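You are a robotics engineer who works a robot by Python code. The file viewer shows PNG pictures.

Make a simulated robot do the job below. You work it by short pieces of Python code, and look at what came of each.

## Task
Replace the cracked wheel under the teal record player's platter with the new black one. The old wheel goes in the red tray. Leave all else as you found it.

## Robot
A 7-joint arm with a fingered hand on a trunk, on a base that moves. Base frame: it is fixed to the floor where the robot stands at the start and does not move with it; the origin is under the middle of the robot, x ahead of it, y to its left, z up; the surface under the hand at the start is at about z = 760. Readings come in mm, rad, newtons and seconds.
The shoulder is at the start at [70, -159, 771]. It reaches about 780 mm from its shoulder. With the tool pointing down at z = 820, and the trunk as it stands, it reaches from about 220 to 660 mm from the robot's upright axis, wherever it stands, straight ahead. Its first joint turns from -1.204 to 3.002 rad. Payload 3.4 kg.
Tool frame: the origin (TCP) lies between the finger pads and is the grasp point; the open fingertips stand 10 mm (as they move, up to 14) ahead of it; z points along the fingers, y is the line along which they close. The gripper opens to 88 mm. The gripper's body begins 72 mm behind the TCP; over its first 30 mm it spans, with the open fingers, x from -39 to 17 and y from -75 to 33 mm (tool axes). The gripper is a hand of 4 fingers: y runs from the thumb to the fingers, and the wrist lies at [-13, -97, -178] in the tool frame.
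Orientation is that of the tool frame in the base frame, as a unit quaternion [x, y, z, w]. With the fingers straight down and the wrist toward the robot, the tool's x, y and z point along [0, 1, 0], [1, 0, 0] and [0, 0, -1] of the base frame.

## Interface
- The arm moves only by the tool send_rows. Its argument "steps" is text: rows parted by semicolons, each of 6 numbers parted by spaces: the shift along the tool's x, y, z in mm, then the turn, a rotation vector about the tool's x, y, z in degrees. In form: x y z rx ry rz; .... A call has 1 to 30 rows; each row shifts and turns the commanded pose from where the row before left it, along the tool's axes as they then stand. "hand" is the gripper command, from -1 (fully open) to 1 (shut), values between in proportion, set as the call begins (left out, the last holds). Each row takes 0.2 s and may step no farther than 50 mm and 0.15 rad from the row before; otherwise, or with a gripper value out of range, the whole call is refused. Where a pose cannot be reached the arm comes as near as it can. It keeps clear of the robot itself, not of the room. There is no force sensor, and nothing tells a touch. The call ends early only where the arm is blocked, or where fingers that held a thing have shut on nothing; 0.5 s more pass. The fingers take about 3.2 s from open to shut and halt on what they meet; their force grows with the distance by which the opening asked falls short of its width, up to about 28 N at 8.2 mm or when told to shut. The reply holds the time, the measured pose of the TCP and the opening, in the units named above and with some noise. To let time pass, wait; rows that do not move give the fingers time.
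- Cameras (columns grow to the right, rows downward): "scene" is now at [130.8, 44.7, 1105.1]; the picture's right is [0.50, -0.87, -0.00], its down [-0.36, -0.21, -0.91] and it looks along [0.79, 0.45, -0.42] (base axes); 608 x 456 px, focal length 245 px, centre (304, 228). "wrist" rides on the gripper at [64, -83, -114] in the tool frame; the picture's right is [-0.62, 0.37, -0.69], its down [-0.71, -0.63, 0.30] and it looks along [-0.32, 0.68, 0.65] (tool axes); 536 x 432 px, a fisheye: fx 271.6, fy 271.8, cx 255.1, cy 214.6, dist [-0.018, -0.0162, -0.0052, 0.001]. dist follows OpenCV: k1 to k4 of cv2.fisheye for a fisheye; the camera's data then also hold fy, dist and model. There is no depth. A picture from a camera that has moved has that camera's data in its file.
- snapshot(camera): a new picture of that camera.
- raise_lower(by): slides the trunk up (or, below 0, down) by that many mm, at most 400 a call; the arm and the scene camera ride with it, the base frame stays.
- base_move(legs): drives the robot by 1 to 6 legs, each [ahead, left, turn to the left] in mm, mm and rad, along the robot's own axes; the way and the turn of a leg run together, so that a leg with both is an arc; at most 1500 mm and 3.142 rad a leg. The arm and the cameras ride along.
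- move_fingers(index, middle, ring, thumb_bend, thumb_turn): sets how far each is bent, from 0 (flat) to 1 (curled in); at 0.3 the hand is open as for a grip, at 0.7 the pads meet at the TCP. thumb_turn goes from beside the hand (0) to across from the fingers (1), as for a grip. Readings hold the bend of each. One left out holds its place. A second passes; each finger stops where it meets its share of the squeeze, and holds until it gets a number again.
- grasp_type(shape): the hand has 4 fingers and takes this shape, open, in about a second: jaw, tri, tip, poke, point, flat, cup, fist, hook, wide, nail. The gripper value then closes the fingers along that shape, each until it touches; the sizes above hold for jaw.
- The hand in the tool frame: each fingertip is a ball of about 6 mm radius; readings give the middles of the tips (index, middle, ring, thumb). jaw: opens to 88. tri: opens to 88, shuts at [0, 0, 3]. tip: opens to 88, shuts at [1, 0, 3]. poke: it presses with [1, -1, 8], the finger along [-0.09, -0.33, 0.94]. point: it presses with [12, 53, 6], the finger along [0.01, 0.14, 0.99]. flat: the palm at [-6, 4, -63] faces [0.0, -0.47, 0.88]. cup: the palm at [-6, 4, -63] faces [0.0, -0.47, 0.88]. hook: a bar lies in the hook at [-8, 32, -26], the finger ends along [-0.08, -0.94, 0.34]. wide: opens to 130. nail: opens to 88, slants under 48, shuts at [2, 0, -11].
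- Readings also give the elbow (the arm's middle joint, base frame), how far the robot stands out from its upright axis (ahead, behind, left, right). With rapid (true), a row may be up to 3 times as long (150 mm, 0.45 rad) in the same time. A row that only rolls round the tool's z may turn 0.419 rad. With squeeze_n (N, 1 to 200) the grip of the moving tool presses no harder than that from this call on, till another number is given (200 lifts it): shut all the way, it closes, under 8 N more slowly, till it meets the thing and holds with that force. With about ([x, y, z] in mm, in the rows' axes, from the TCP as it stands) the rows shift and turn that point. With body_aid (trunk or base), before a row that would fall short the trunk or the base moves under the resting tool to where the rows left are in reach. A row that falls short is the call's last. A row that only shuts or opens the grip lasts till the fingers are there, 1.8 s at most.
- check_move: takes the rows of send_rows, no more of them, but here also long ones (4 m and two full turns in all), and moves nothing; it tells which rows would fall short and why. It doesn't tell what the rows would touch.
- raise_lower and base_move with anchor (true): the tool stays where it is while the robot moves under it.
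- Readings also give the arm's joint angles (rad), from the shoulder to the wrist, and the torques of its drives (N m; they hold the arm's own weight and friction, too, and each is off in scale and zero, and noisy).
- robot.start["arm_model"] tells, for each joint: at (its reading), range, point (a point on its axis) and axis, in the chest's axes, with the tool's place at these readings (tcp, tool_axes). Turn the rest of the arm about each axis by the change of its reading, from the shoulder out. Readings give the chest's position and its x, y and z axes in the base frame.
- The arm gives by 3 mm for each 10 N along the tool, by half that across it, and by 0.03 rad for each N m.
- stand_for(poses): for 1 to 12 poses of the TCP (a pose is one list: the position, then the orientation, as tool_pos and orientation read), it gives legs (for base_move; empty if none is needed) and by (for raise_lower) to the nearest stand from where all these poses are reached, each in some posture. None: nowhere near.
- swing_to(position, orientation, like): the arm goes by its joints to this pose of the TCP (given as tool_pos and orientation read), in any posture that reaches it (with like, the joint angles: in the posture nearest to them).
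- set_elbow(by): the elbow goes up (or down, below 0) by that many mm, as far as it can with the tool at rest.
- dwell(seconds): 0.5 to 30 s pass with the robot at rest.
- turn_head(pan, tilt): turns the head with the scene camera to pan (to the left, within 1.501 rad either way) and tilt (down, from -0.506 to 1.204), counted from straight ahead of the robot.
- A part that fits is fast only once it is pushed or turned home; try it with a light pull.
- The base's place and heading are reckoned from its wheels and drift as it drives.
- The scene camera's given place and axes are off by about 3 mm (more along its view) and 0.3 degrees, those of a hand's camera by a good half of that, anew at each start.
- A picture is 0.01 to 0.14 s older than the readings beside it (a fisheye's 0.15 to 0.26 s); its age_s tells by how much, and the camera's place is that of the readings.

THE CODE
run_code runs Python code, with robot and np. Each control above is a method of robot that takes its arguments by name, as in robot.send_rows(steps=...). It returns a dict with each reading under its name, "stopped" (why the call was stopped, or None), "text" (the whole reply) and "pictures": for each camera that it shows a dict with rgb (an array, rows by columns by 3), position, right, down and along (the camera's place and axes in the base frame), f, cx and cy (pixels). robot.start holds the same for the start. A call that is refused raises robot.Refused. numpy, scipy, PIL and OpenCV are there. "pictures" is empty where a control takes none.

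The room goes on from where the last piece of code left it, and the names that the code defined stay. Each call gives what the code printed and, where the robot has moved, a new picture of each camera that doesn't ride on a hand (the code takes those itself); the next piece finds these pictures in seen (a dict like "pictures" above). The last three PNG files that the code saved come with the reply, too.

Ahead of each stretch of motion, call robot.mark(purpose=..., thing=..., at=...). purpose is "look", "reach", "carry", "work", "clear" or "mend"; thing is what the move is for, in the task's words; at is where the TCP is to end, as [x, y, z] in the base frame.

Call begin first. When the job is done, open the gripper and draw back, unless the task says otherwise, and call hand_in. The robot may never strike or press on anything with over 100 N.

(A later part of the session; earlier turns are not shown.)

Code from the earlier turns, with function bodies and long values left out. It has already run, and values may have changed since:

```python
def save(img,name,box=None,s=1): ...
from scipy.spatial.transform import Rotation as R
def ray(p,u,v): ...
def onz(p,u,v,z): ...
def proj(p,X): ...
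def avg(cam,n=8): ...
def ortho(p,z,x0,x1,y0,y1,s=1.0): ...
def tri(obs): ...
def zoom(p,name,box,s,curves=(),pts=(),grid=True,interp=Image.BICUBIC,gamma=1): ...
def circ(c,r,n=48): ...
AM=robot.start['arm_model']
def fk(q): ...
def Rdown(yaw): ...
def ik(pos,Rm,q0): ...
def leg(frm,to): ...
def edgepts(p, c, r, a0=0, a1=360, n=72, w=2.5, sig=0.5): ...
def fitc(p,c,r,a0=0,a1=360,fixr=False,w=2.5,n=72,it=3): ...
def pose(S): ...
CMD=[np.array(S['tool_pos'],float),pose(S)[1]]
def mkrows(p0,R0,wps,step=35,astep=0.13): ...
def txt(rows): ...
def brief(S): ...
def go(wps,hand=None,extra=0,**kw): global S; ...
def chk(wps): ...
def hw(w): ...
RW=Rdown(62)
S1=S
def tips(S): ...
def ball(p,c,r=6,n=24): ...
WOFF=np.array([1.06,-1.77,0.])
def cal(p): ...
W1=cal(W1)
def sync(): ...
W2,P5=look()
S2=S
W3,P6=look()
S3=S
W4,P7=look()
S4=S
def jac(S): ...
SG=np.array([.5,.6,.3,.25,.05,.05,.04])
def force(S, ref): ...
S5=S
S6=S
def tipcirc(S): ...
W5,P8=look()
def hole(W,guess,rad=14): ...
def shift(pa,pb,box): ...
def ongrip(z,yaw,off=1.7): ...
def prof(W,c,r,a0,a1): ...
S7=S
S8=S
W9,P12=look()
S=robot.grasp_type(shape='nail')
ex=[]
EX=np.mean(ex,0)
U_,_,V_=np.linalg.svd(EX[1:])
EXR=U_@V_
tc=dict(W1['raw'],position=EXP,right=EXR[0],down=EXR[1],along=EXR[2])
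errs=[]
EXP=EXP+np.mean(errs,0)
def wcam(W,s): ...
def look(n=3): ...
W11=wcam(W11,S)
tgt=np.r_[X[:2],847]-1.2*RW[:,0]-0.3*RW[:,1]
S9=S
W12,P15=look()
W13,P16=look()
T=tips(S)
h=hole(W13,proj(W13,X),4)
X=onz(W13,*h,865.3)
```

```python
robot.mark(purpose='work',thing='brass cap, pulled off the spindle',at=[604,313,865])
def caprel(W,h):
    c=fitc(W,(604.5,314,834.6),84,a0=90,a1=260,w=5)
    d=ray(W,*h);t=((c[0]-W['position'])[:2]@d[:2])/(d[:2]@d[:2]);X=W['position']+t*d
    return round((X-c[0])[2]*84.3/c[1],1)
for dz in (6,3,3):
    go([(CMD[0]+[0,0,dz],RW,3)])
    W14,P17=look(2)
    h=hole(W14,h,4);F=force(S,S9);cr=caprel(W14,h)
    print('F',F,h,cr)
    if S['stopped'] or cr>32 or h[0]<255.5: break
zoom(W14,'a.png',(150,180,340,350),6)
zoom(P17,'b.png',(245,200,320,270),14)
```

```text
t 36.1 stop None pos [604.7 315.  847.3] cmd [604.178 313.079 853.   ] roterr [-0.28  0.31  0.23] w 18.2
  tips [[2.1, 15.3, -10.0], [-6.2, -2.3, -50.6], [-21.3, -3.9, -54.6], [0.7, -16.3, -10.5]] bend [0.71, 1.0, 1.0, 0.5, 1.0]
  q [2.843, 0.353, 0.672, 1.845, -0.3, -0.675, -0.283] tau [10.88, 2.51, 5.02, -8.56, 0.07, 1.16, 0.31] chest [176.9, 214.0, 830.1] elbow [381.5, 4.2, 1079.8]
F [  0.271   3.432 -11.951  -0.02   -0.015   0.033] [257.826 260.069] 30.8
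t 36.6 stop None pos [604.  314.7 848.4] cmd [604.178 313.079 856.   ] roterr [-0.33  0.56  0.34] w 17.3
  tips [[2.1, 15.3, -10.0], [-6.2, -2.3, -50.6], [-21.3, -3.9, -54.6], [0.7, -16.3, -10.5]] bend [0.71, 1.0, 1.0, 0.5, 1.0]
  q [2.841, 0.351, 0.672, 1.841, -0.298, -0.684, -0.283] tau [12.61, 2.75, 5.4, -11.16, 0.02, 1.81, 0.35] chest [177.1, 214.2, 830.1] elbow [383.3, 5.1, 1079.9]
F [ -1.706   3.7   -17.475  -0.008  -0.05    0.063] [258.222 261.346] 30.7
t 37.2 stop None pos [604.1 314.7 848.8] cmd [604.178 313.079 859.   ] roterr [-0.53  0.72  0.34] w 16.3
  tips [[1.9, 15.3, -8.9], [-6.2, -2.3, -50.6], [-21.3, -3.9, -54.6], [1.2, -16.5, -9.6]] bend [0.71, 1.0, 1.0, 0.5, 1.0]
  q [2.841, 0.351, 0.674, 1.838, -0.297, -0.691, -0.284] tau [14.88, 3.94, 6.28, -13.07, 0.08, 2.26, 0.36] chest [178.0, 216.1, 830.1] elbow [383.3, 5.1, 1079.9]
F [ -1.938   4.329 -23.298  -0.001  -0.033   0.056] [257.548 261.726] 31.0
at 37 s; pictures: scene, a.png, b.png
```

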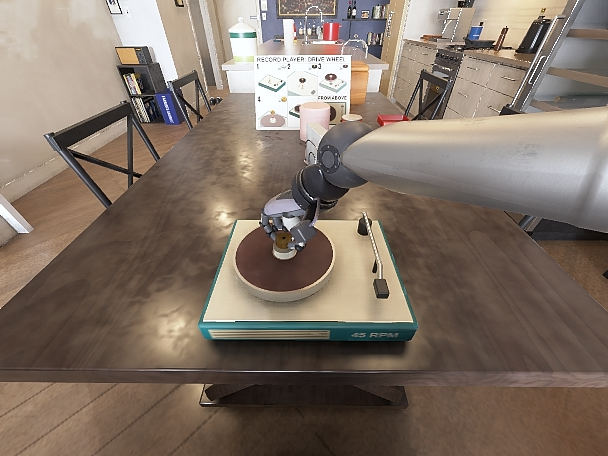

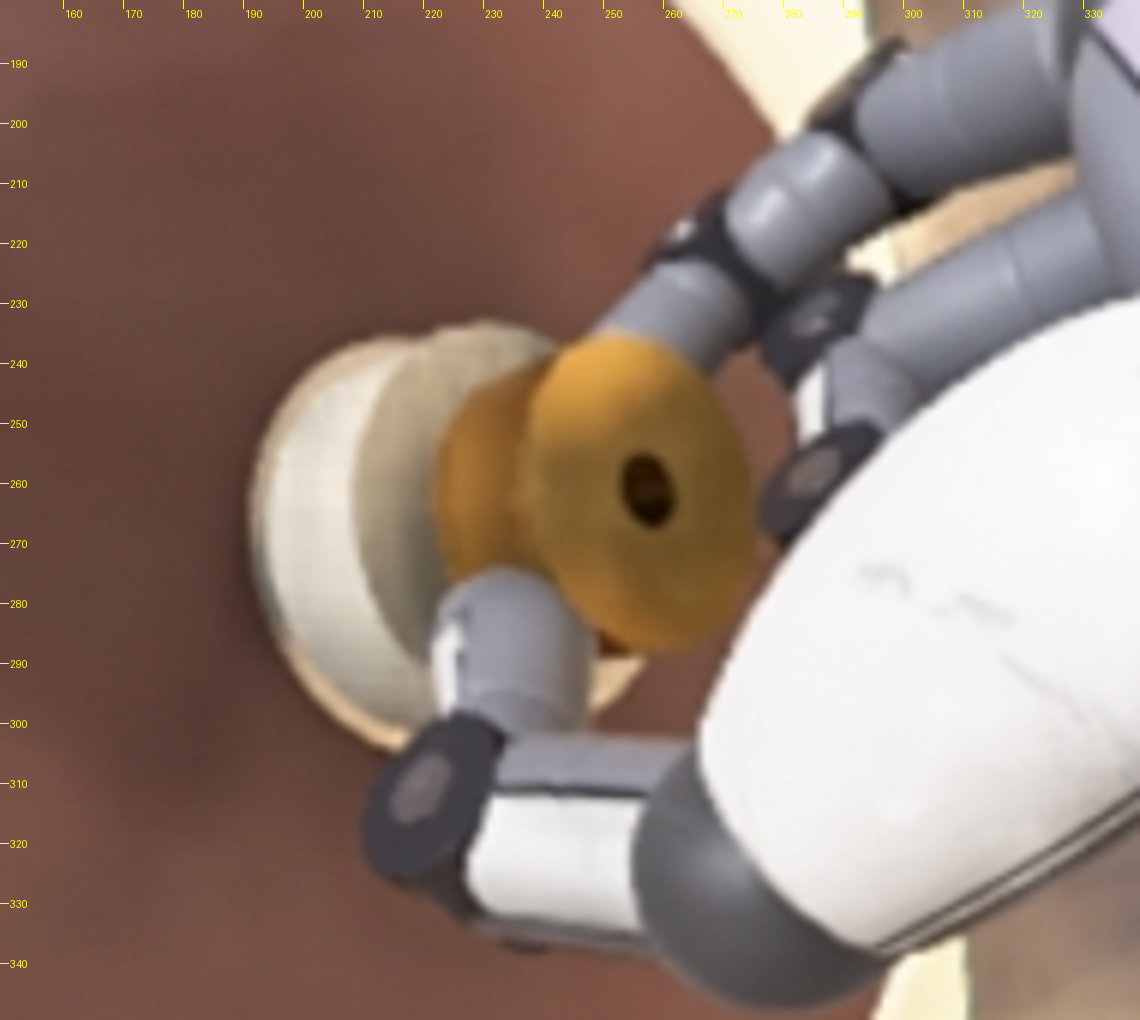

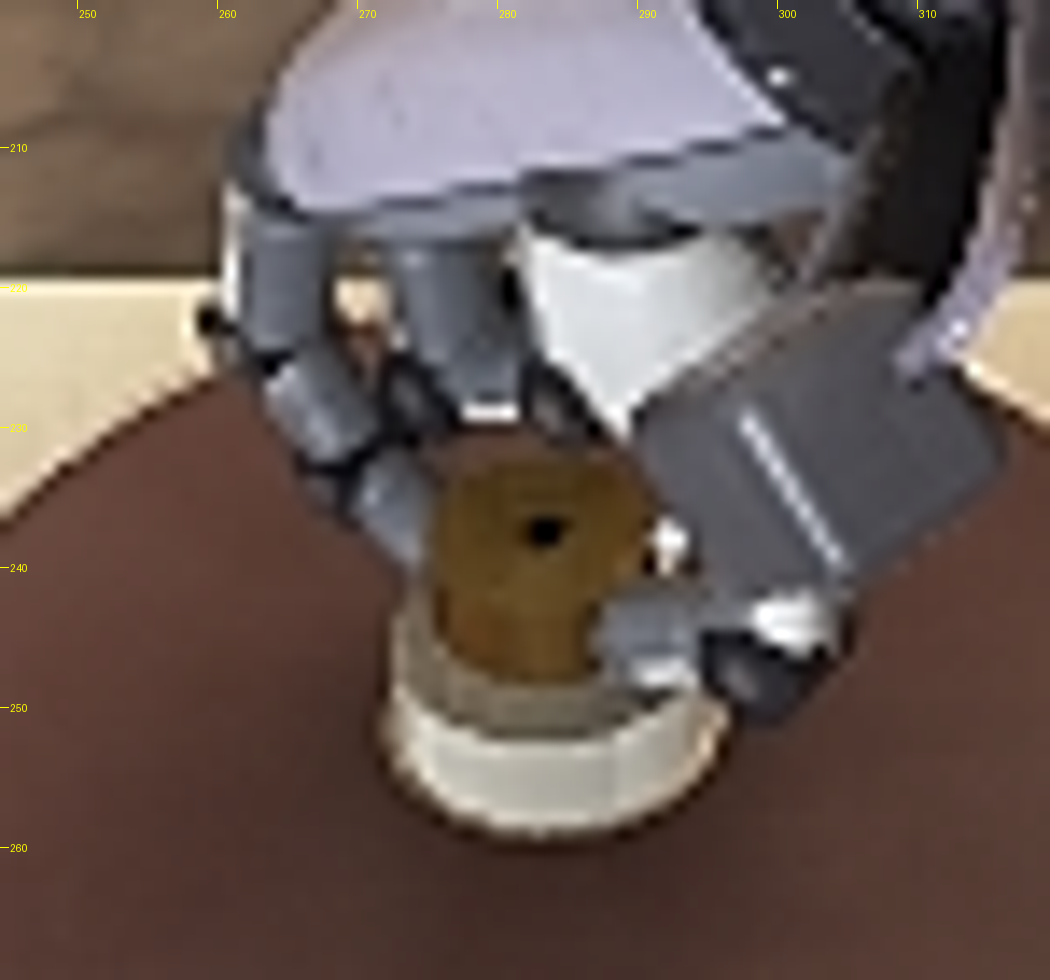

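```python
for dz in (3,3):
    go([(CMD[0]+[0,0,dz],RW,3)])
    W14,P17=look(2)
    h=hole(W14,h,4);F=force(S,S9);cr=caprel(W14,h)
    print('F',F,h,cr,fitc(P17,(604.5,314,834.6),84,a0=80,a1=270,w=3))
    if S['stopped'] or cr>32 or h[0]<254.5: break
zoom(W14,'a.png',(150,180,340,350),6)
zoom(P17,'b.png',(245,200,320,270),14)
```

```text
t 37.8 stop None pos [604.4 314.4 849.6] cmd [604.178 313.079 862.   ] roterr [-0.64  0.75  0.09] w 15.9
  tips [[1.9, 15.3, -8.9], [-6.2, -2.3, -50.6], [-21.3, -3.9, -54.6], [1.2, -16.5, -9.6]] bend [0.71, 1.0, 1.0, 0.5, 1.0]
  q [2.848, 0.351, 0.672, 1.84, -0.298, -0.689, -0.281] tau [16.83, 5.16, 7.34, -13.42, 0.38, 2.5, 0.44] chest [178.1, 215.8, 829.3] elbow [377.7, 7.1, 1083.1]
F [ -0.38    3.639 -26.472  -0.022  -0.001   0.071] [256.779 261.896] 30.7 (array([604.785, 312.829, 834.6  ]), np.float64(83.23399211262573), np.float64(0.02630891283324388), 72)
t 38.6 stop None pos [606.7 313.4 853.4] cmd [604.178 313.079 865.   ] roterr [-0.17  0.28 -0.13] w 14.2
  tips [[2.6, 14.9, -8.1], [-6.2, -2.3, -50.6], [-21.3, -3.9, -54.6], [1.2, -16.5, -9.6]] bend [0.71, 1.0, 1.0, 0.5, 1.0]
  q [2.854, 0.353, 0.674, 1.834, -0.297, -0.691, -0.279] tau [18.55, 5.48, 10.39, -15.39, 1.25, 3.58, 0.57] chest [180.0, 214.3, 830.3] elbow [380.0, 4.8, 1083.5]
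F [  1.019  -2.011 -32.147  -0.015   0.006   0.013] [255.93  262.184] 29.3 (array([610.533, 313.017, 834.6  ]), np.float64(84.97780742507308), np.float64(0.24325040187967772), 72)
at 39 s; pictures: scene, a.png, b.png
```

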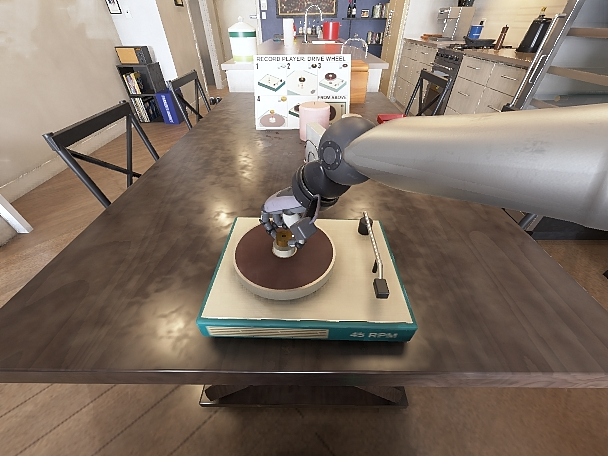

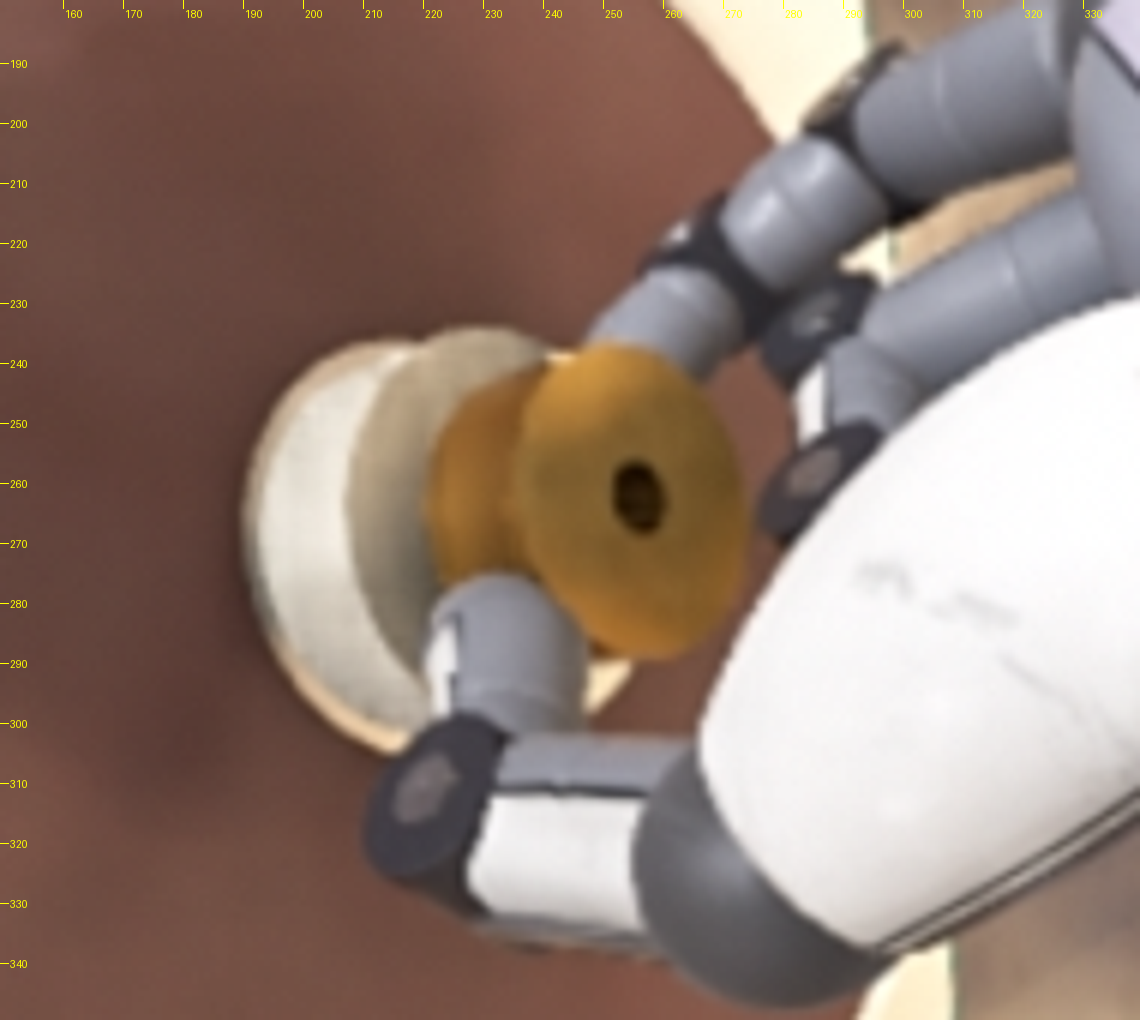

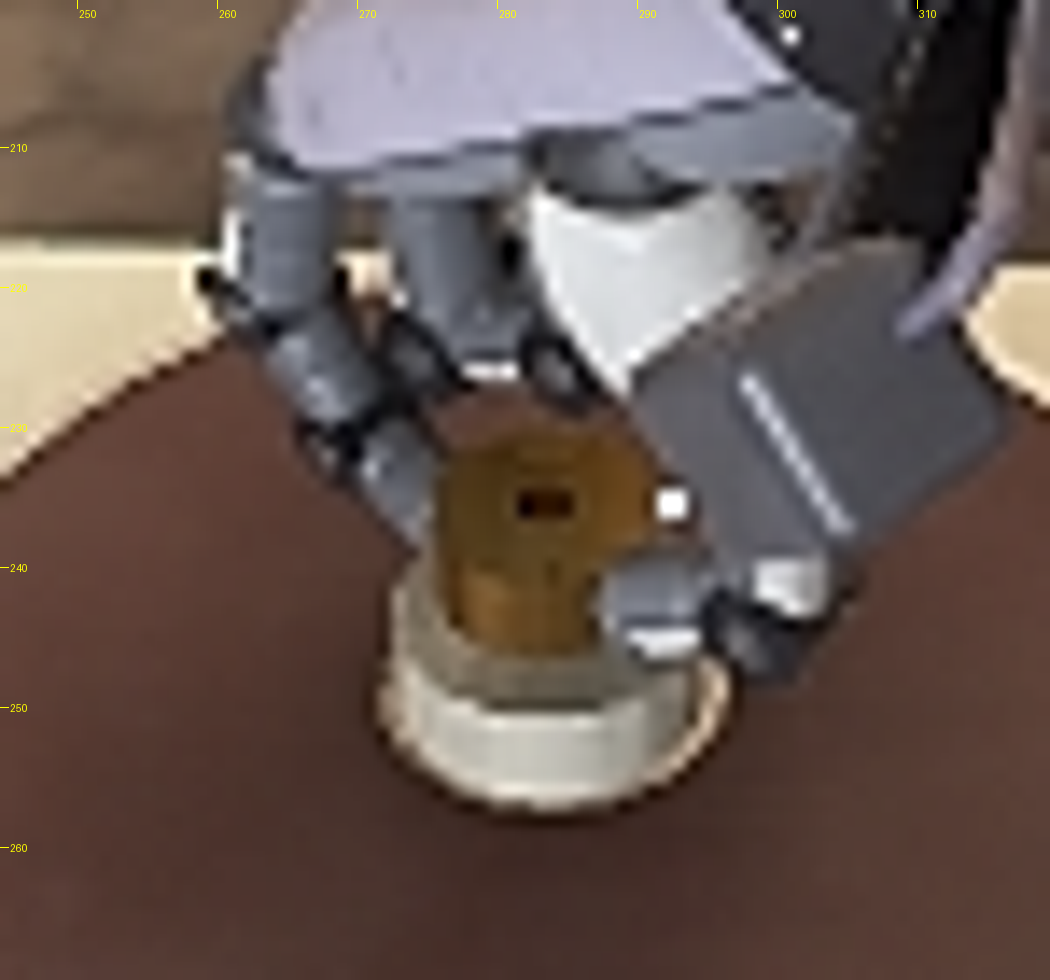

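```python
robot.mark(purpose='mend',thing='record player, lowered back; brass cap gripped for turning',at=[604,313,860])
go([(CMD[0]+[0,0,-6],RW,2),(CMD[0]+[0,0,-18],RW,4)])
print(force(S,S9))
go([(CMD[0],RW)],hand=hw(40),extra=2)
go([(CMD[0]+[0,0,15],RW,8)],hand=hw(46))
S=robot.grasp_type(shape='tri'); brief(S)
W15,P18=look()
c=fitc(W15,(604.5,314,834.6),84,a0=70,a1=270,w=5);print(c)
chk([(CMD[0],Rdown(110)),(CMD[0],Rdown(155))])
chk([(CMD[0],Rdown(20)),(CMD[0],Rdown(0))])
zoom(W15,'a.png',(0,100,400,432),3)
```

```text
t 40.5 stop None pos [605.7 315.1 847.6] cmd [604.178 313.079 847.   ] roterr [ 0.06 -0.25 -0.13] w 17.5
  tips [[2.6, 15.4, -9.2], [-6.2, -2.3, -50.6], [-21.2, -2.9, -55.1], [1.3, -17.0, -10.5]] bend [0.71, 1.0, 1.0, 0.5, 1.0]
  q [2.845, 0.349, 0.667, 1.848, -0.302, -0.663, -0.279] tau [6.26, -0.7, 3.52, -4.91, -0.02, 0.18, 0.25] chest [177.0, 214.1, 830.8] elbow [380.9, 4.9, 1080.0]
[ 1.056  2.086 -0.717 -0.002 -0.039  0.012]
t 42.1 stop None pos [603.8 315.  846.7] cmd [604.178 313.079 847.   ] roterr [ 0.06 -0.25 -0.35] w 40.4
  tips [[1.0, 26.5, -11.0], [-6.2, -2.6, -39.7], [-20.0, -6.7, -47.6], [0.8, -26.8, -10.7]] bend [0.59, 0.93, 0.95, 0.38, 1.0]
  q [2.847, 0.351, 0.665, 1.855, -0.302, -0.658, -0.278] tau [6.97, -0.41, 3.93, -5.15, 0.02, 0.44, 0.24] chest [177.0, 213.8, 830.6] elbow [380.9, 4.9, 1080.0]
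t 43.0 stop None pos [604.2 312.1 861.3] cmd [604.178 313.079 862.   ] roterr [ 0.06 -0.25 -0.35] w 44.7
  tips [[1.6, 29.4, -11.0], [-6.2, -2.6, -39.7], [-20.0, -6.7, -47.6], [-0.2, -29.4, -11.5]] bend [0.56, 0.93, 0.95, 0.38, 1.0]
  q [2.861, 0.354, 0.675, 1.822, -0.293, -0.705, -0.279] tau [7.34, -0.68, 4.04, -5.39, 0.07, 0.37, 0.26] chest [177.0, 213.8, 830.6] elbow [375.3, 3.2, 1081.4]
t 43.9 stop None pos [604.1 312.1 861.9] cmd [604.178 313.079 862.   ] roterr [ 0.14 -0.39 -0.24] w 78.4
  tips [[6.3, 50.1, 1.9], [-7.9, 42.2, 3.2], [-20.0, -6.7, -47.6], [2.0, -48.5, 2.1]] bend [0.3, 0.37, 0.95, 0.34, 0.97]
  q [2.862, 0.354, 0.675, 1.822, -0.293, -0.705, -0.279] tau [7.01, -0.68, 3.91, -5.24, -0.02, 0.5, 0.29] chest [176.7, 213.3, 830.9] elbow [379.1, 4.3, 1081.5]
(array([605.774, 314.616, 834.6  ]), np.float64(84.12630333488967), np.float64(0.0062871971764977275), 72)
14 every row is in reach
fingertips at the last pose, as now bent (base frame): [[556.0, 328.0, 859.0], [562.0, 341.0, 858.0], [619.0, 330.0, 908.0], [649.0, 291.0, 860.0]]
9 every row is in reach
fingertips at the last pose, as now bent (base frame): [[655.0, 320.0, 859.0], [655.0, 306.0, 858.0], [599.0, 292.0, 908.0], [555.0, 315.0, 860.0]]
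at 49 s; pictures: scene, a.png
```

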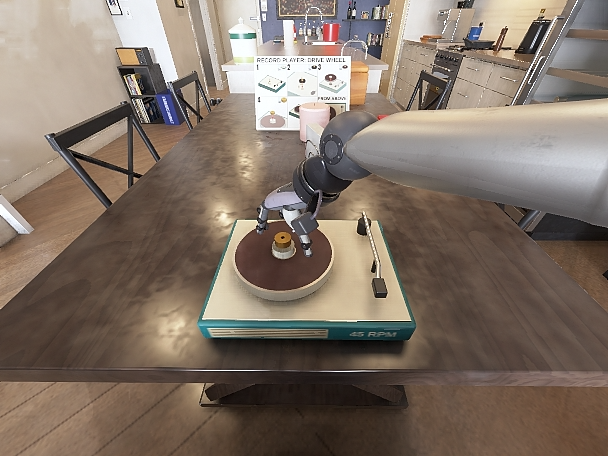

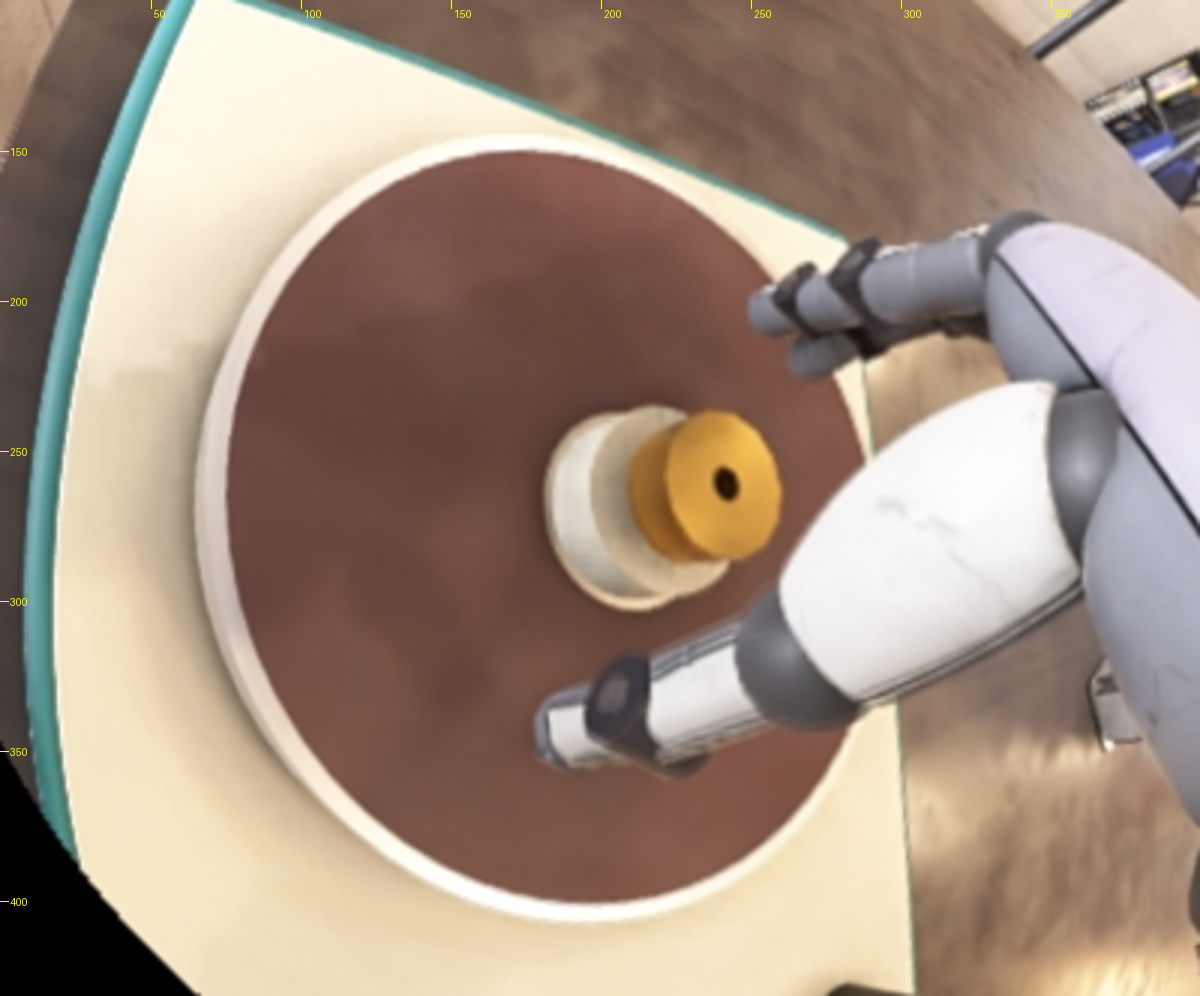

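```python
AX=np.array([605.6,314.7])
FREE=[robot.start,S1,S2,S5,S7,S9,S]
robot.mark(purpose='reach',thing='brass cap, to unscrew it',at=[604,314,861])
go([ongrip(862,36),ongrip(861,12)],hand=hw(38),extra=1)
FREE.append(S);S11=S
W16,P19=look()
c=fitc(W16,(*AX,834.6),84,a0=20,a1=220,w=5);print(c,pose(S)[1].T@(c[0]-pose(S)[0]))
zoom(W16,'a.png',(130,180,320,350),6)
```

```text
t 51.5 stop None pos [605.1 314.9 861.4] cmd [603.937 314.347 861.   ] roterr [ 0.23  0.11 -0.14] w 38.0
  tips [[7.0, 25.3, 3.4], [-6.5, 25.2, 3.2], [-21.8, -5.9, -47.1], [0.2, -24.6, 2.6]] bend [0.53, 0.53, 0.95, 0.52, 1.0]
  q [2.964, 0.176, 0.75, 1.874, -0.845, -0.852, 1.059] tau [6.2, 1.21, 2.45, -5.15, -0.27, 0.38, 0.27] chest [176.9, 214.4, 830.7] elbow [347.6, 48.8, 1102.0]
(array([606.068, 314.758, 834.6  ]), np.float64(83.78691926452314), np.float64(0.12471766297214515), 72) [-0.455  0.944 26.797]
at 52 s; pictures: scene, a.png
```

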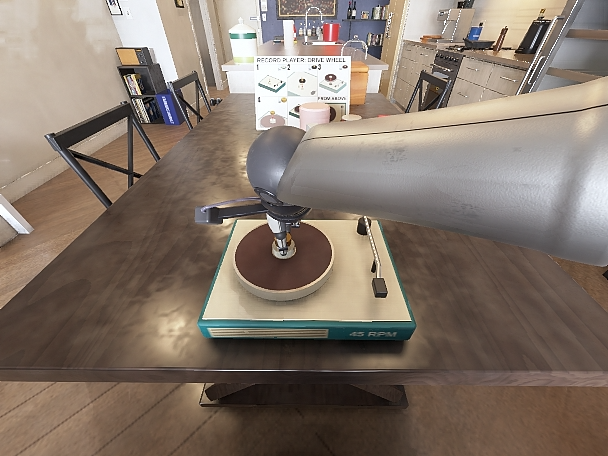

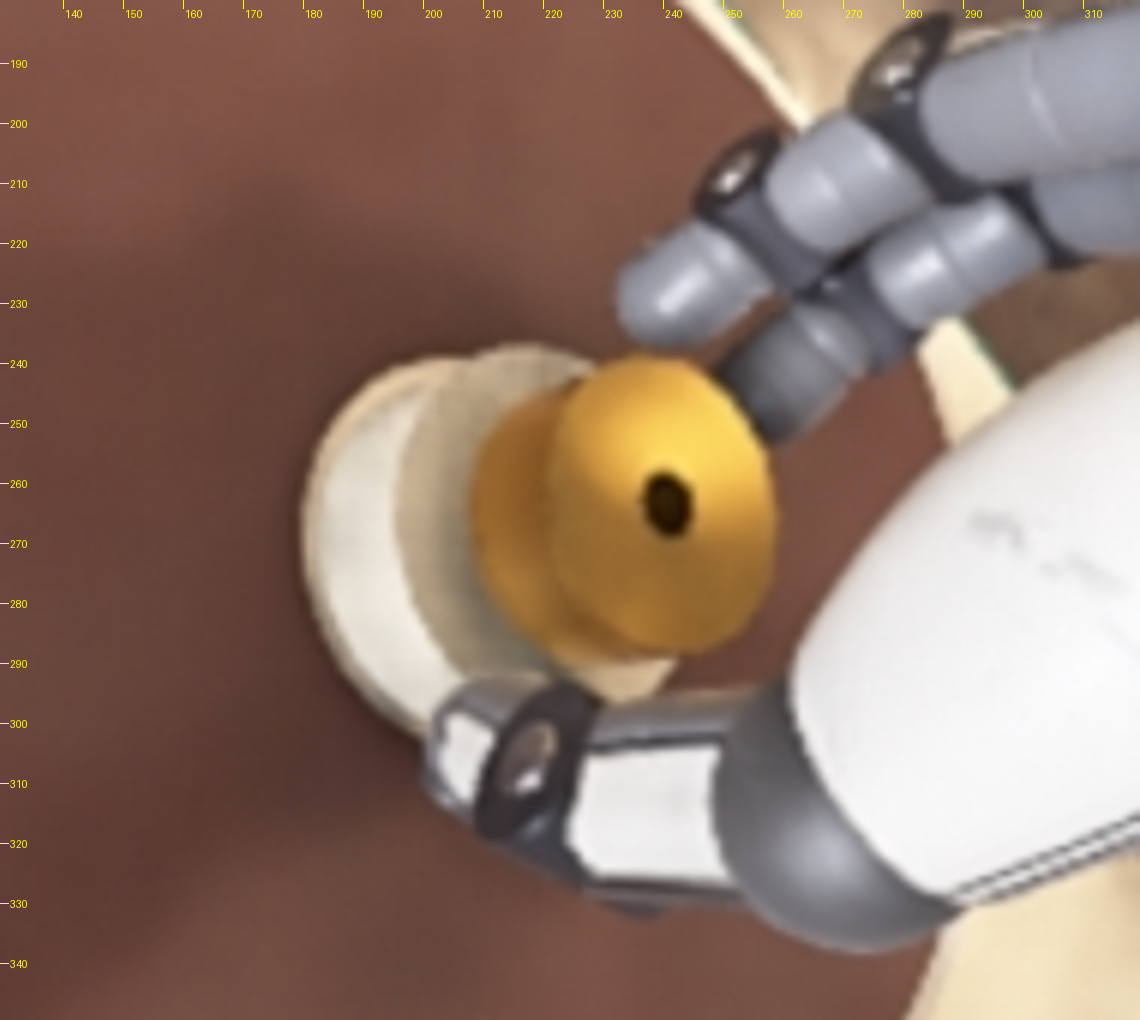

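```python
def frames(q):
    T=np.eye(4);out=[]
    for i in range(7):
        a=np.array(AM['axis'][i]);a/=np.linalg.norm(a);pt=np.array(AM['point'][i])
        ax,pp=T[:3,:3]@a,T[:3,:3]@pt+T[:3,3]
        Rm=R.from_rotvec(a*(q[i]-AM['at'][i])).as_matrix();M=np.eye(4);M[:3,:3]=Rm;M[:3,3]=pt-Rm@pt;T=T@M
        out.append((ax,pp,T.copy()))
    return out
PT=np.array(AM['point'])
MP=[(2,PT[3]),(3,PT[5]),(6,PT[5]+[100,0,0]),(6,PT[5]+[0,100,0]),(6,PT[5]+[0,0,-100])]
def regr(q):
    Fr=frames(q);Y=np.zeros((7,len(MP)+7));Y[:,len(MP):]=np.eye(7)
    for k,(l,pt) in enumerate(MP):
        c=Fr[l][2][:3,:3]@pt+Fr[l][2][:3,3]
        for i in range(l+1): Y[i,k]=Fr[i][0]@np.cross((c-Fr[i][1])/1000,[0,0,9.81])
    return Y
def fitg():
    global TH
    A=np.vstack([regr(s['joint angles'])/SG[:,None] for s in FREE]);b=np.concatenate([np.array(s['joint torques'])/SG for s in FREE])
    Pr=np.diag(np.r_[np.ones(len(MP))/3,1/(2*SG)])
    TH=np.linalg.lstsq(np.r_[A,Pr],np.r_[b,np.zeros(len(Pr))],rcond=None)[0]
def wr(S): return force(S,{'joint torques':regr(S['joint angles'])@TH})
fitg();print(TH)
for s in FREE: print(wr(s))
robot.mark(purpose='work',thing='brass cap, unscrewed',at=[605,314,860])
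go([ongrip(859.5,12,2.2)],hand=1,extra=1)
go([(CMD[0],None)],extra=1)
print('W',wr(S),tipcirc(S))
for yaw in (27,42,62):
    go([ongrip(859.5,yaw,2.2)])
    W17,P20=look(2)
    print('W',wr(S),tipcirc(S),hole(W17,(243,261),6))
    if S['stopped']: break
zoom(W17,'a.png',(130,180,320,350),6)
zoom(P20,'b.png',(245,200,320,270),14)
```

```text
[ 1.912  0.374  0.375  0.059  0.934 -0.691 -1.017  1.097 -0.209 -0.113
  0.157  0.197]
[ 0.077 -0.031 -0.26  -0.005 -0.003  0.001]
[ 0.187  0.021 -0.111  0.02   0.027 -0.032]
[ 0.164 -0.052  0.067  0.004 -0.001 -0.012]
[-0.452 -0.287  0.636 -0.015 -0.004  0.009]
[ 0.036  0.01   0.07   0.015  0.006 -0.007]
[-0.464 -0.611  0.791  0.003 -0.008  0.005]
[-0.01   0.397 -0.694  0.013 -0.012  0.048]
[ 0.173  0.04   0.016 -0.024  0.001  0.023]
t 52.5 stop None pos [605.3 315.4 859.3] cmd [603.448 314.243 859.5  ] roterr [ 0.23  0.11 -0.14] w 21.8
  tips [[6.7, 17.3, 4.3], [-6.4, 16.7, 3.4], [-21.8, -5.9, -47.1], [0.0, -18.0, 2.4]] bend [0.59, 0.6, 0.95, 0.6, 1.0]
  q [2.944, 0.195, 0.771, 1.881, -0.883, -0.867, 1.089] tau [5.96, 1.89, 3.16, -4.84, -0.22, 0.3, 0.26] chest [177.3, 214.4, 829.8] elbow [349.7, 44.0, 1097.9]
t 53.4 stop None pos [605.3 314.9 859. ] cmd [603.448 314.243 859.5  ] roterr [ 0.41 -0.04 -0.23] w 16.6
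  tips [[7.7, 16.7, 2.8], [-7.0, 16.1, 2.5], [-19.9, -5.8, -51.7], [-0.5, -15.2, 1.7]] bend [0.61, 0.62, 0.99, 0.61, 1.0]
  q [2.946, 0.195, 0.77, 1.883, -0.883, -0.864, 1.091] tau [6.39, 1.04, 3.52, -5.63, -0.22, 0.58, 0.28] chest [177.4, 214.2, 829.8] elbow [349.7, 44.0, 1097.9]
W [ 1.023 -0.935 -1.459  0.007  0.009  0.012] (array([0.961, 1.428, 2.333]), np.float64(16.69240852557399), array([606.504, 316.149, 856.676]))
t 54.5 stop None pos [604.6 312.  858.3] cmd [603.64  313.701 859.5  ] roterr [-0.12 -0.2  -0.76] w 14.9
  tips [[14.6, 12.9, 3.0], [-6.6, 14.4, 3.1], [-22.0, -4.8, -56.0], [3.8, -14.8, 2.1]] bend [0.62, 0.63, 1.0, 0.6, 1.0]
  q [2.766, 0.41, 0.946, 1.906, -1.075, -0.922, 0.937] tau [6.84, -0.14, 6.46, -4.71, 0.05, 0.97, 0.22] chest [178.4, 213.4, 829.8] elbow [397.3, -2.9, 1072.7]
W [ 2.85  -2.506 -2.029  0.05   0.042 -0.078] (array([3.134, 1.415, 2.733]), np.float64(16.228619642929814), array([604.492, 315.431, 855.559])) [241.343 259.42 ]
t 55.7 stop None pos [606.5 312.9 857.9] cmd [603.965 313.228 859.5  ] roterr [ 0.12 -0.3  -0.31] w 17.1
  tips [[0.7, 16.7, 3.1], [-8.2, 12.0, 2.2], [-22.0, -3.2, -54.8], [7.3, -15.5, 2.3]] bend [0.6, 0.65, 1.0, 0.6, 0.97]
  q [2.667, 0.515, 1.012, 1.894, -1.04, -0.887, 0.618] tau [6.73, -1.15, 6.16, -3.5, 0.52, 0.23, 0.19] chest [178.6, 213.9, 829.8] elbow [417.2, -26.7, 1053.8]
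W [ 5.243  1.021 -0.938  0.02  -0.02  -0.066] (array([3.559, 0.51 , 2.533]), np.float64(16.440884279628204), array([604.527, 315.902, 855.362])) [240.807 259.316]
t 57.0 stop None pos [605.5 315.3 858.3] cmd [604.567 312.758 859.5  ] roterr [ 0.14 -0.39 -0.02] w 13.4
  tips [[11.4, 12.0, 3.3], [-2.4, 16.4, 2.6], [-22.0, -3.2, -54.8], [-7.3, -13.9, 0.9]] bend [0.64, 0.6, 1.0, 0.61, 1.0]
  q [2.487, 0.609, 1.157, 1.827, -0.939, -0.925, 0.168] tau [7.96, -0.11, 5.43, -3.54, 0.11, -0.8, 0.13] chest [177.2, 214.4, 830.4] elbow [446.9, -44.1, 1017.3]
W [ 3.795  7.629 -1.66  -0.005 -0.038 -0.032] (array([0.115, 0.447, 2.267]), np.float64(16.149953903411227), array([605.624, 315.754, 856.035])) [243.686 263.588]
at 57 s; pictures: scene, a.png, b.png
```

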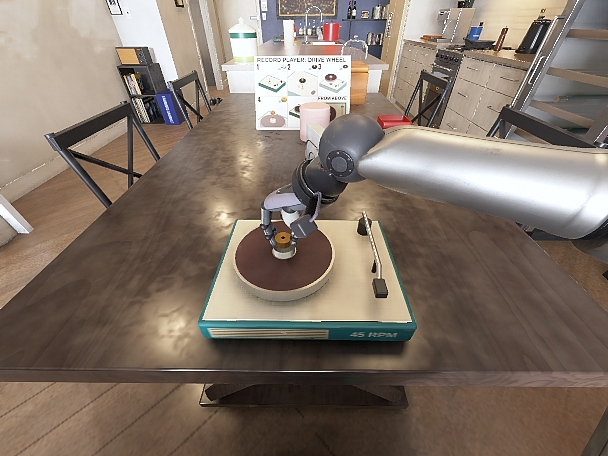

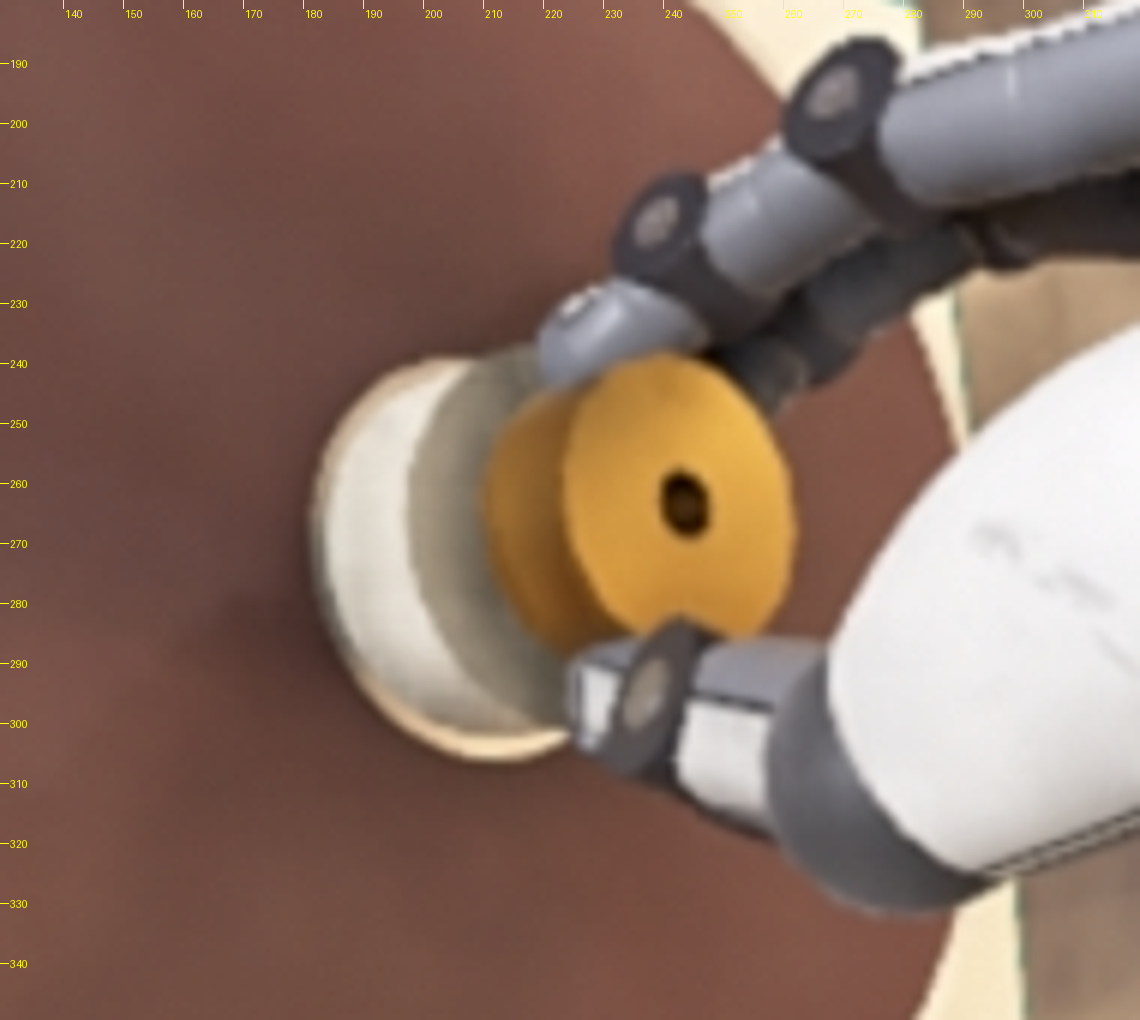

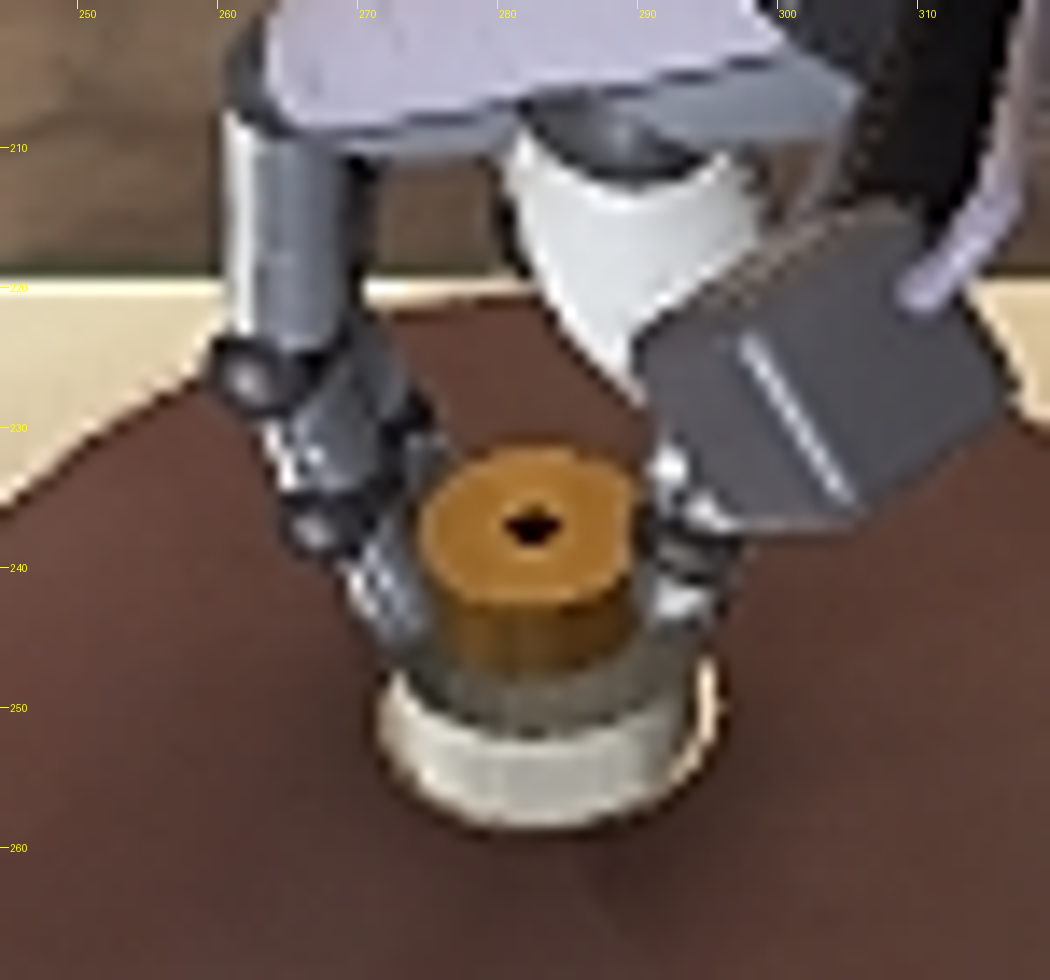

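```python
def caprel(W,h=None):
    y=W['S'];yaw=np.degrees(np.arctan2(pose(y)[1][1,1],pose(y)[1][0,1]))
    if h is None: h=hole(W,proj(W,(*AX,CAPZ)),6)
    c=fitc(W,(*AX,834.6),84,a0=yaw-30,a1=yaw+200,w=5,n=120)
    d=ray(W,*h);t=((c[0]-W['position'])[:2]@d[:2])/(d[:2]@d[:2]);X=W['position']+t*d
    return round(float((X-c[0])[2]*84.3/c[1]),2),c[0][:2].round(1),round(float(c[1]),1),h.round(1)
CAPZ=865.3
for W in (W15,W16,W17): print(caprel(W))
chk([ongrip(860.5,100,1.2),ongrip(861,140,1.2)])
go([ongrip(860.5,100,1.2)],squeeze_n=12)
W18,P21=look(2)
print('W',wr(S),tipcirc(S),caprel(W18))
zoom(W18,'a.png',(130,180,320,350),6)
zoom(P21,'b.png',(245,200,320,270),14)
```

```text
(30.55, array([605.8, 314.6]), 84.1, array([241.6, 261. ]))
(31.3, array([605.8, 315.1]), 83.5, array([240.9, 263.9]))
(31.22, array([605.4, 315.1]), 83.3, array([243.7, 263.6]))
12 every row is in reach
fingertips at the last pose, as now bent (base frame): [[590.0, 313.0, 858.0], [596.0, 326.0, 858.0], [623.0, 329.0, 916.0], [622.0, 312.0, 860.0]]
t 58.8 stop None pos [609.4 314.7 859.2] cmd [605.808 313.518 860.5  ] roterr [ 0.46  0.04 -0.24] w 18.5
  tips [[7.7, 17.4, 3.3], [-7.5, 14.6, 3.1], [-22.0, -3.2, -54.8], [1.3, -16.3, 2.2]] bend [0.6, 0.63, 1.0, 0.6, 1.0]
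  q [2.182, 0.579, 1.414, 1.559, -0.695, -1.22, -0.632] tau [10.98, -1.16, 8.02, -2.77, 0.92, -0.19, 0.31] chest [177.6, 214.1, 830.4] elbow [494.6, -27.3, 970.3]
W [ 3.854  3.476 -4.523 -0.012 -0.017 -0.06 ] (array([2.89 , 0.856, 2.867]), np.float64(17.229307124170663), array([606.405, 315.077, 856.338])) (30.03, array([607.1, 315.3]), 83.8, array([239.2, 258.6]))
at 59 s; pictures: scene, a.png, b.png
```

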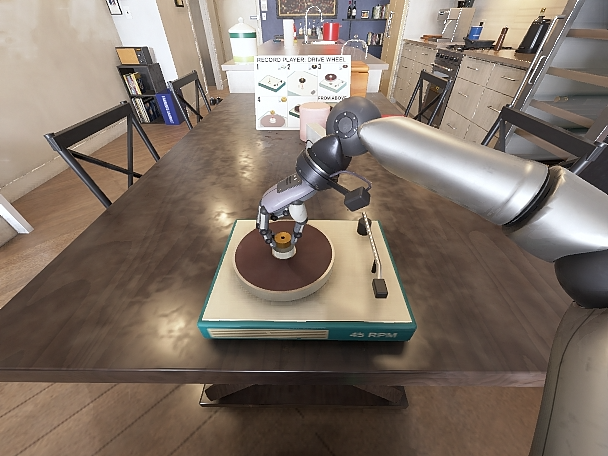

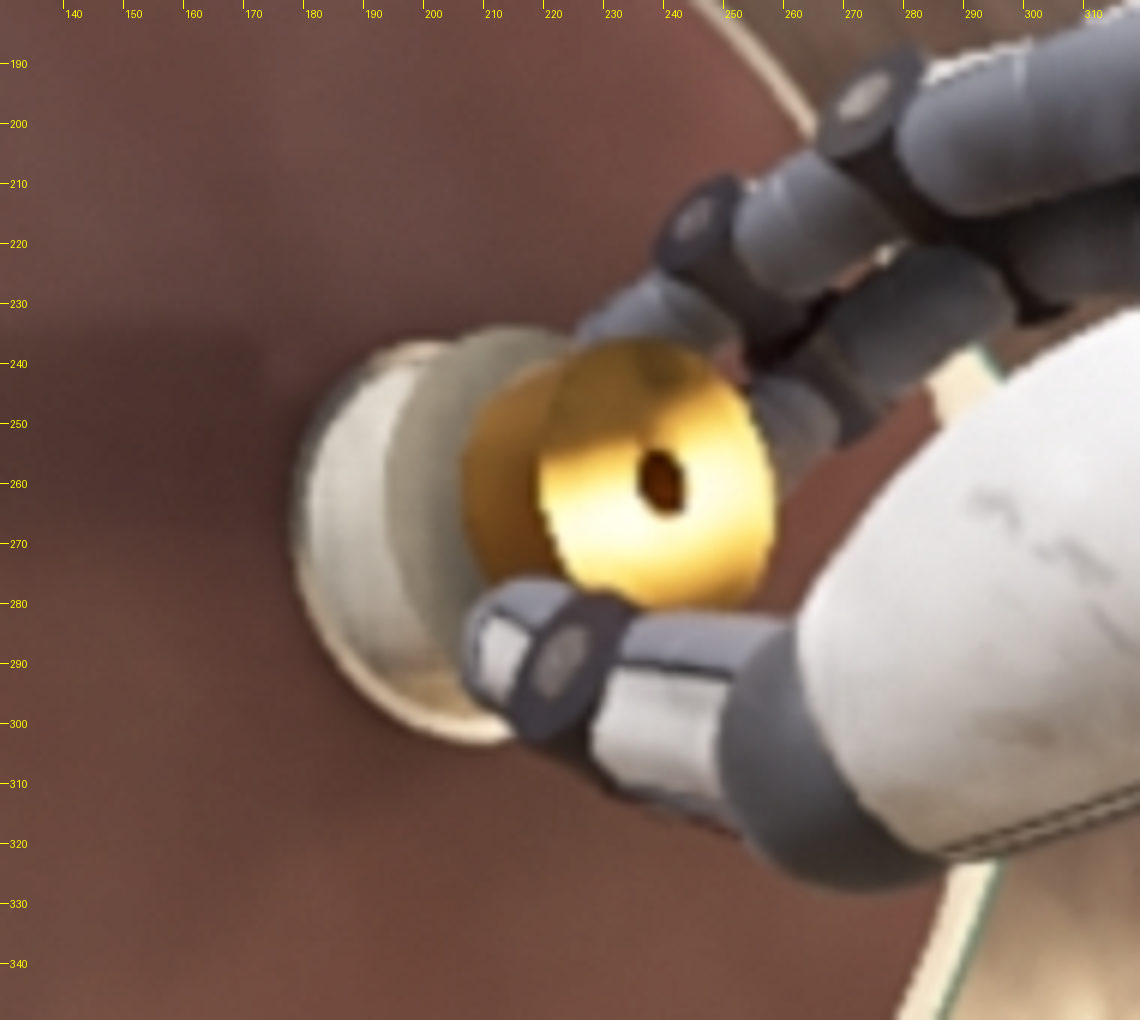

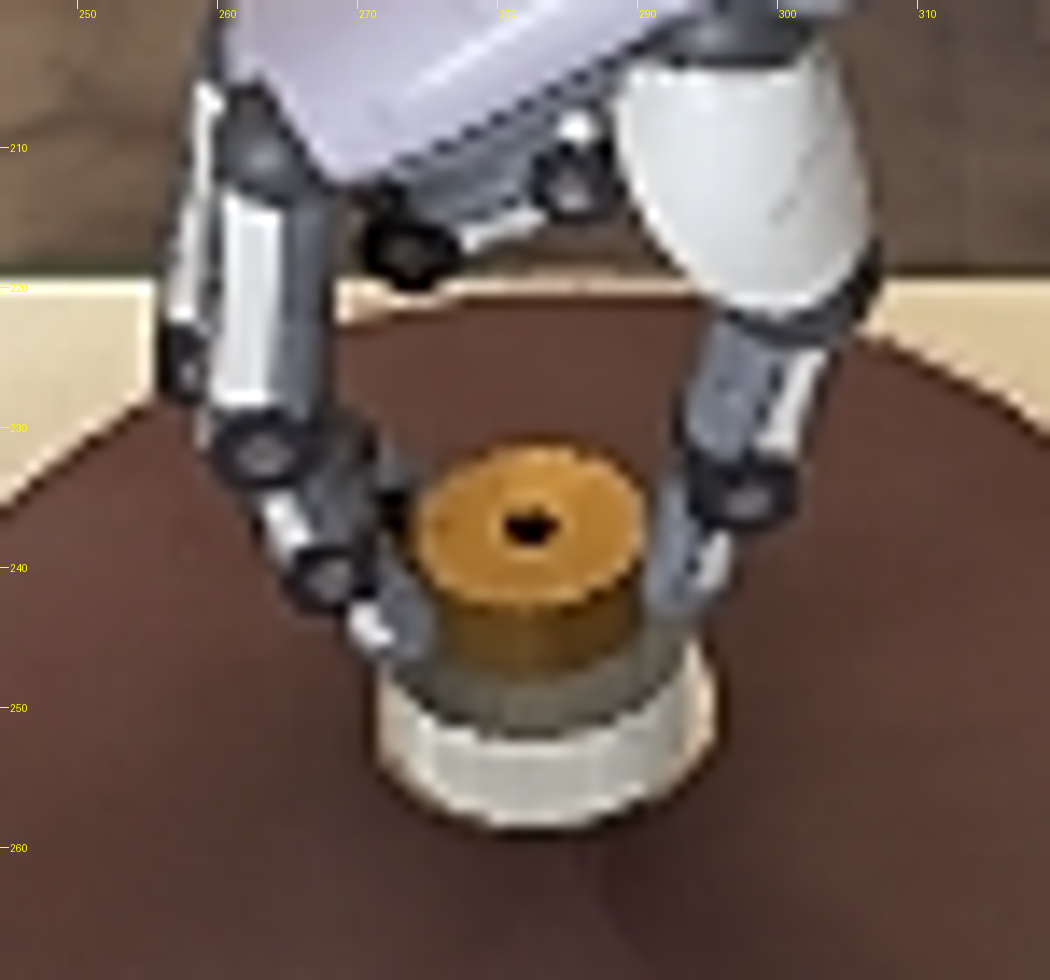

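```python
OFF=np.array([-1.8,0.3,0])
def ong(z,yaw,off=1.0):
    p,Rm=ongrip(z,yaw,off); return (p+OFF,Rm)
go([ong(861,110),ong(863,140)])
W19,P22=look(2)
print('W',wr(S),tipcirc(S),caprel(W19));print(S['text'])
zoom(W19,'a.png',(130,180,320,350),6)
zoom(P22,'b.png',(245,200,320,270),14)
```

```text
t 60.9 stop None pos [607.3 317.4 859.7] cmd [604.566 314.357 863.   ] roterr [ 0.2  -0.16 -0.31] w 18.4
  tips [[7.3, 15.0, 3.2], [-7.5, 14.6, 3.1], [-22.0, -3.2, -54.8], [-1.5, -16.5, 1.6]] bend [0.61, 0.63, 1.0, 0.6, 1.0]
  q [2.039, 0.358, 1.527, 1.199, -0.562, -1.679, -1.281] tau [13.25, 0.55, 7.79, -2.71, 0.96, -0.71, 0.39] chest [177.7, 214.4, 830.4] elbow [520.6, 35.3, 950.4]
W [ 2.049  4.787 -6.86  -0.018 -0.035 -0.027] (array([ 0.301, -0.024,  2.633]), np.float64(16.57427141829382), array([607.131, 317.165, 857.065])) (30.58, array([606.8, 316.4]), 83.6, array([239.9, 262.4]))
time_s: 60.9
tool_pos: [607.3, 317.4, 859.7]
orientation: [-0.42, 0.907, 0.001, 0.002]
width: 18.4
shape: tri
bend: [0.61, 0.63, 1.0, 0.6, 1.0]
fingertips: [[7.3, 15.0, 3.2], [-7.5, 14.6, 3.1], [-22.0, -3.2, -54.8], [-1.5, -16.5, 1.6]]
joint angles: [2.039, 0.358, 1.527, 1.199, -0.562, -1.679, -1.281]
joint torques: [13.25, 0.55, 7.79, -2.71, 0.96, -0.71, 0.39]
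elbow: [520.6, 35.3, 950.4]
joints allow a turn about the tool's z of: [2.793, -0.524]
trunk travel left (down, up): [-453.0, 387.0]
robot x, y, heading: [173.5, 214.4, 0.157]
stands out: [573.0, 254.0, 257.0, 297.0]
chest position: [177.7, 214.4, 830.4]
chest axes: [[0.9879, 0.1551, -0.0019], [-0.1551, 0.9879, 0.0], [0.0019, 0.0003, 1.0]]
head pan, tilt: [-0.002, 0.698]
at 61 s; pictures: scene, a.png, b.png
```

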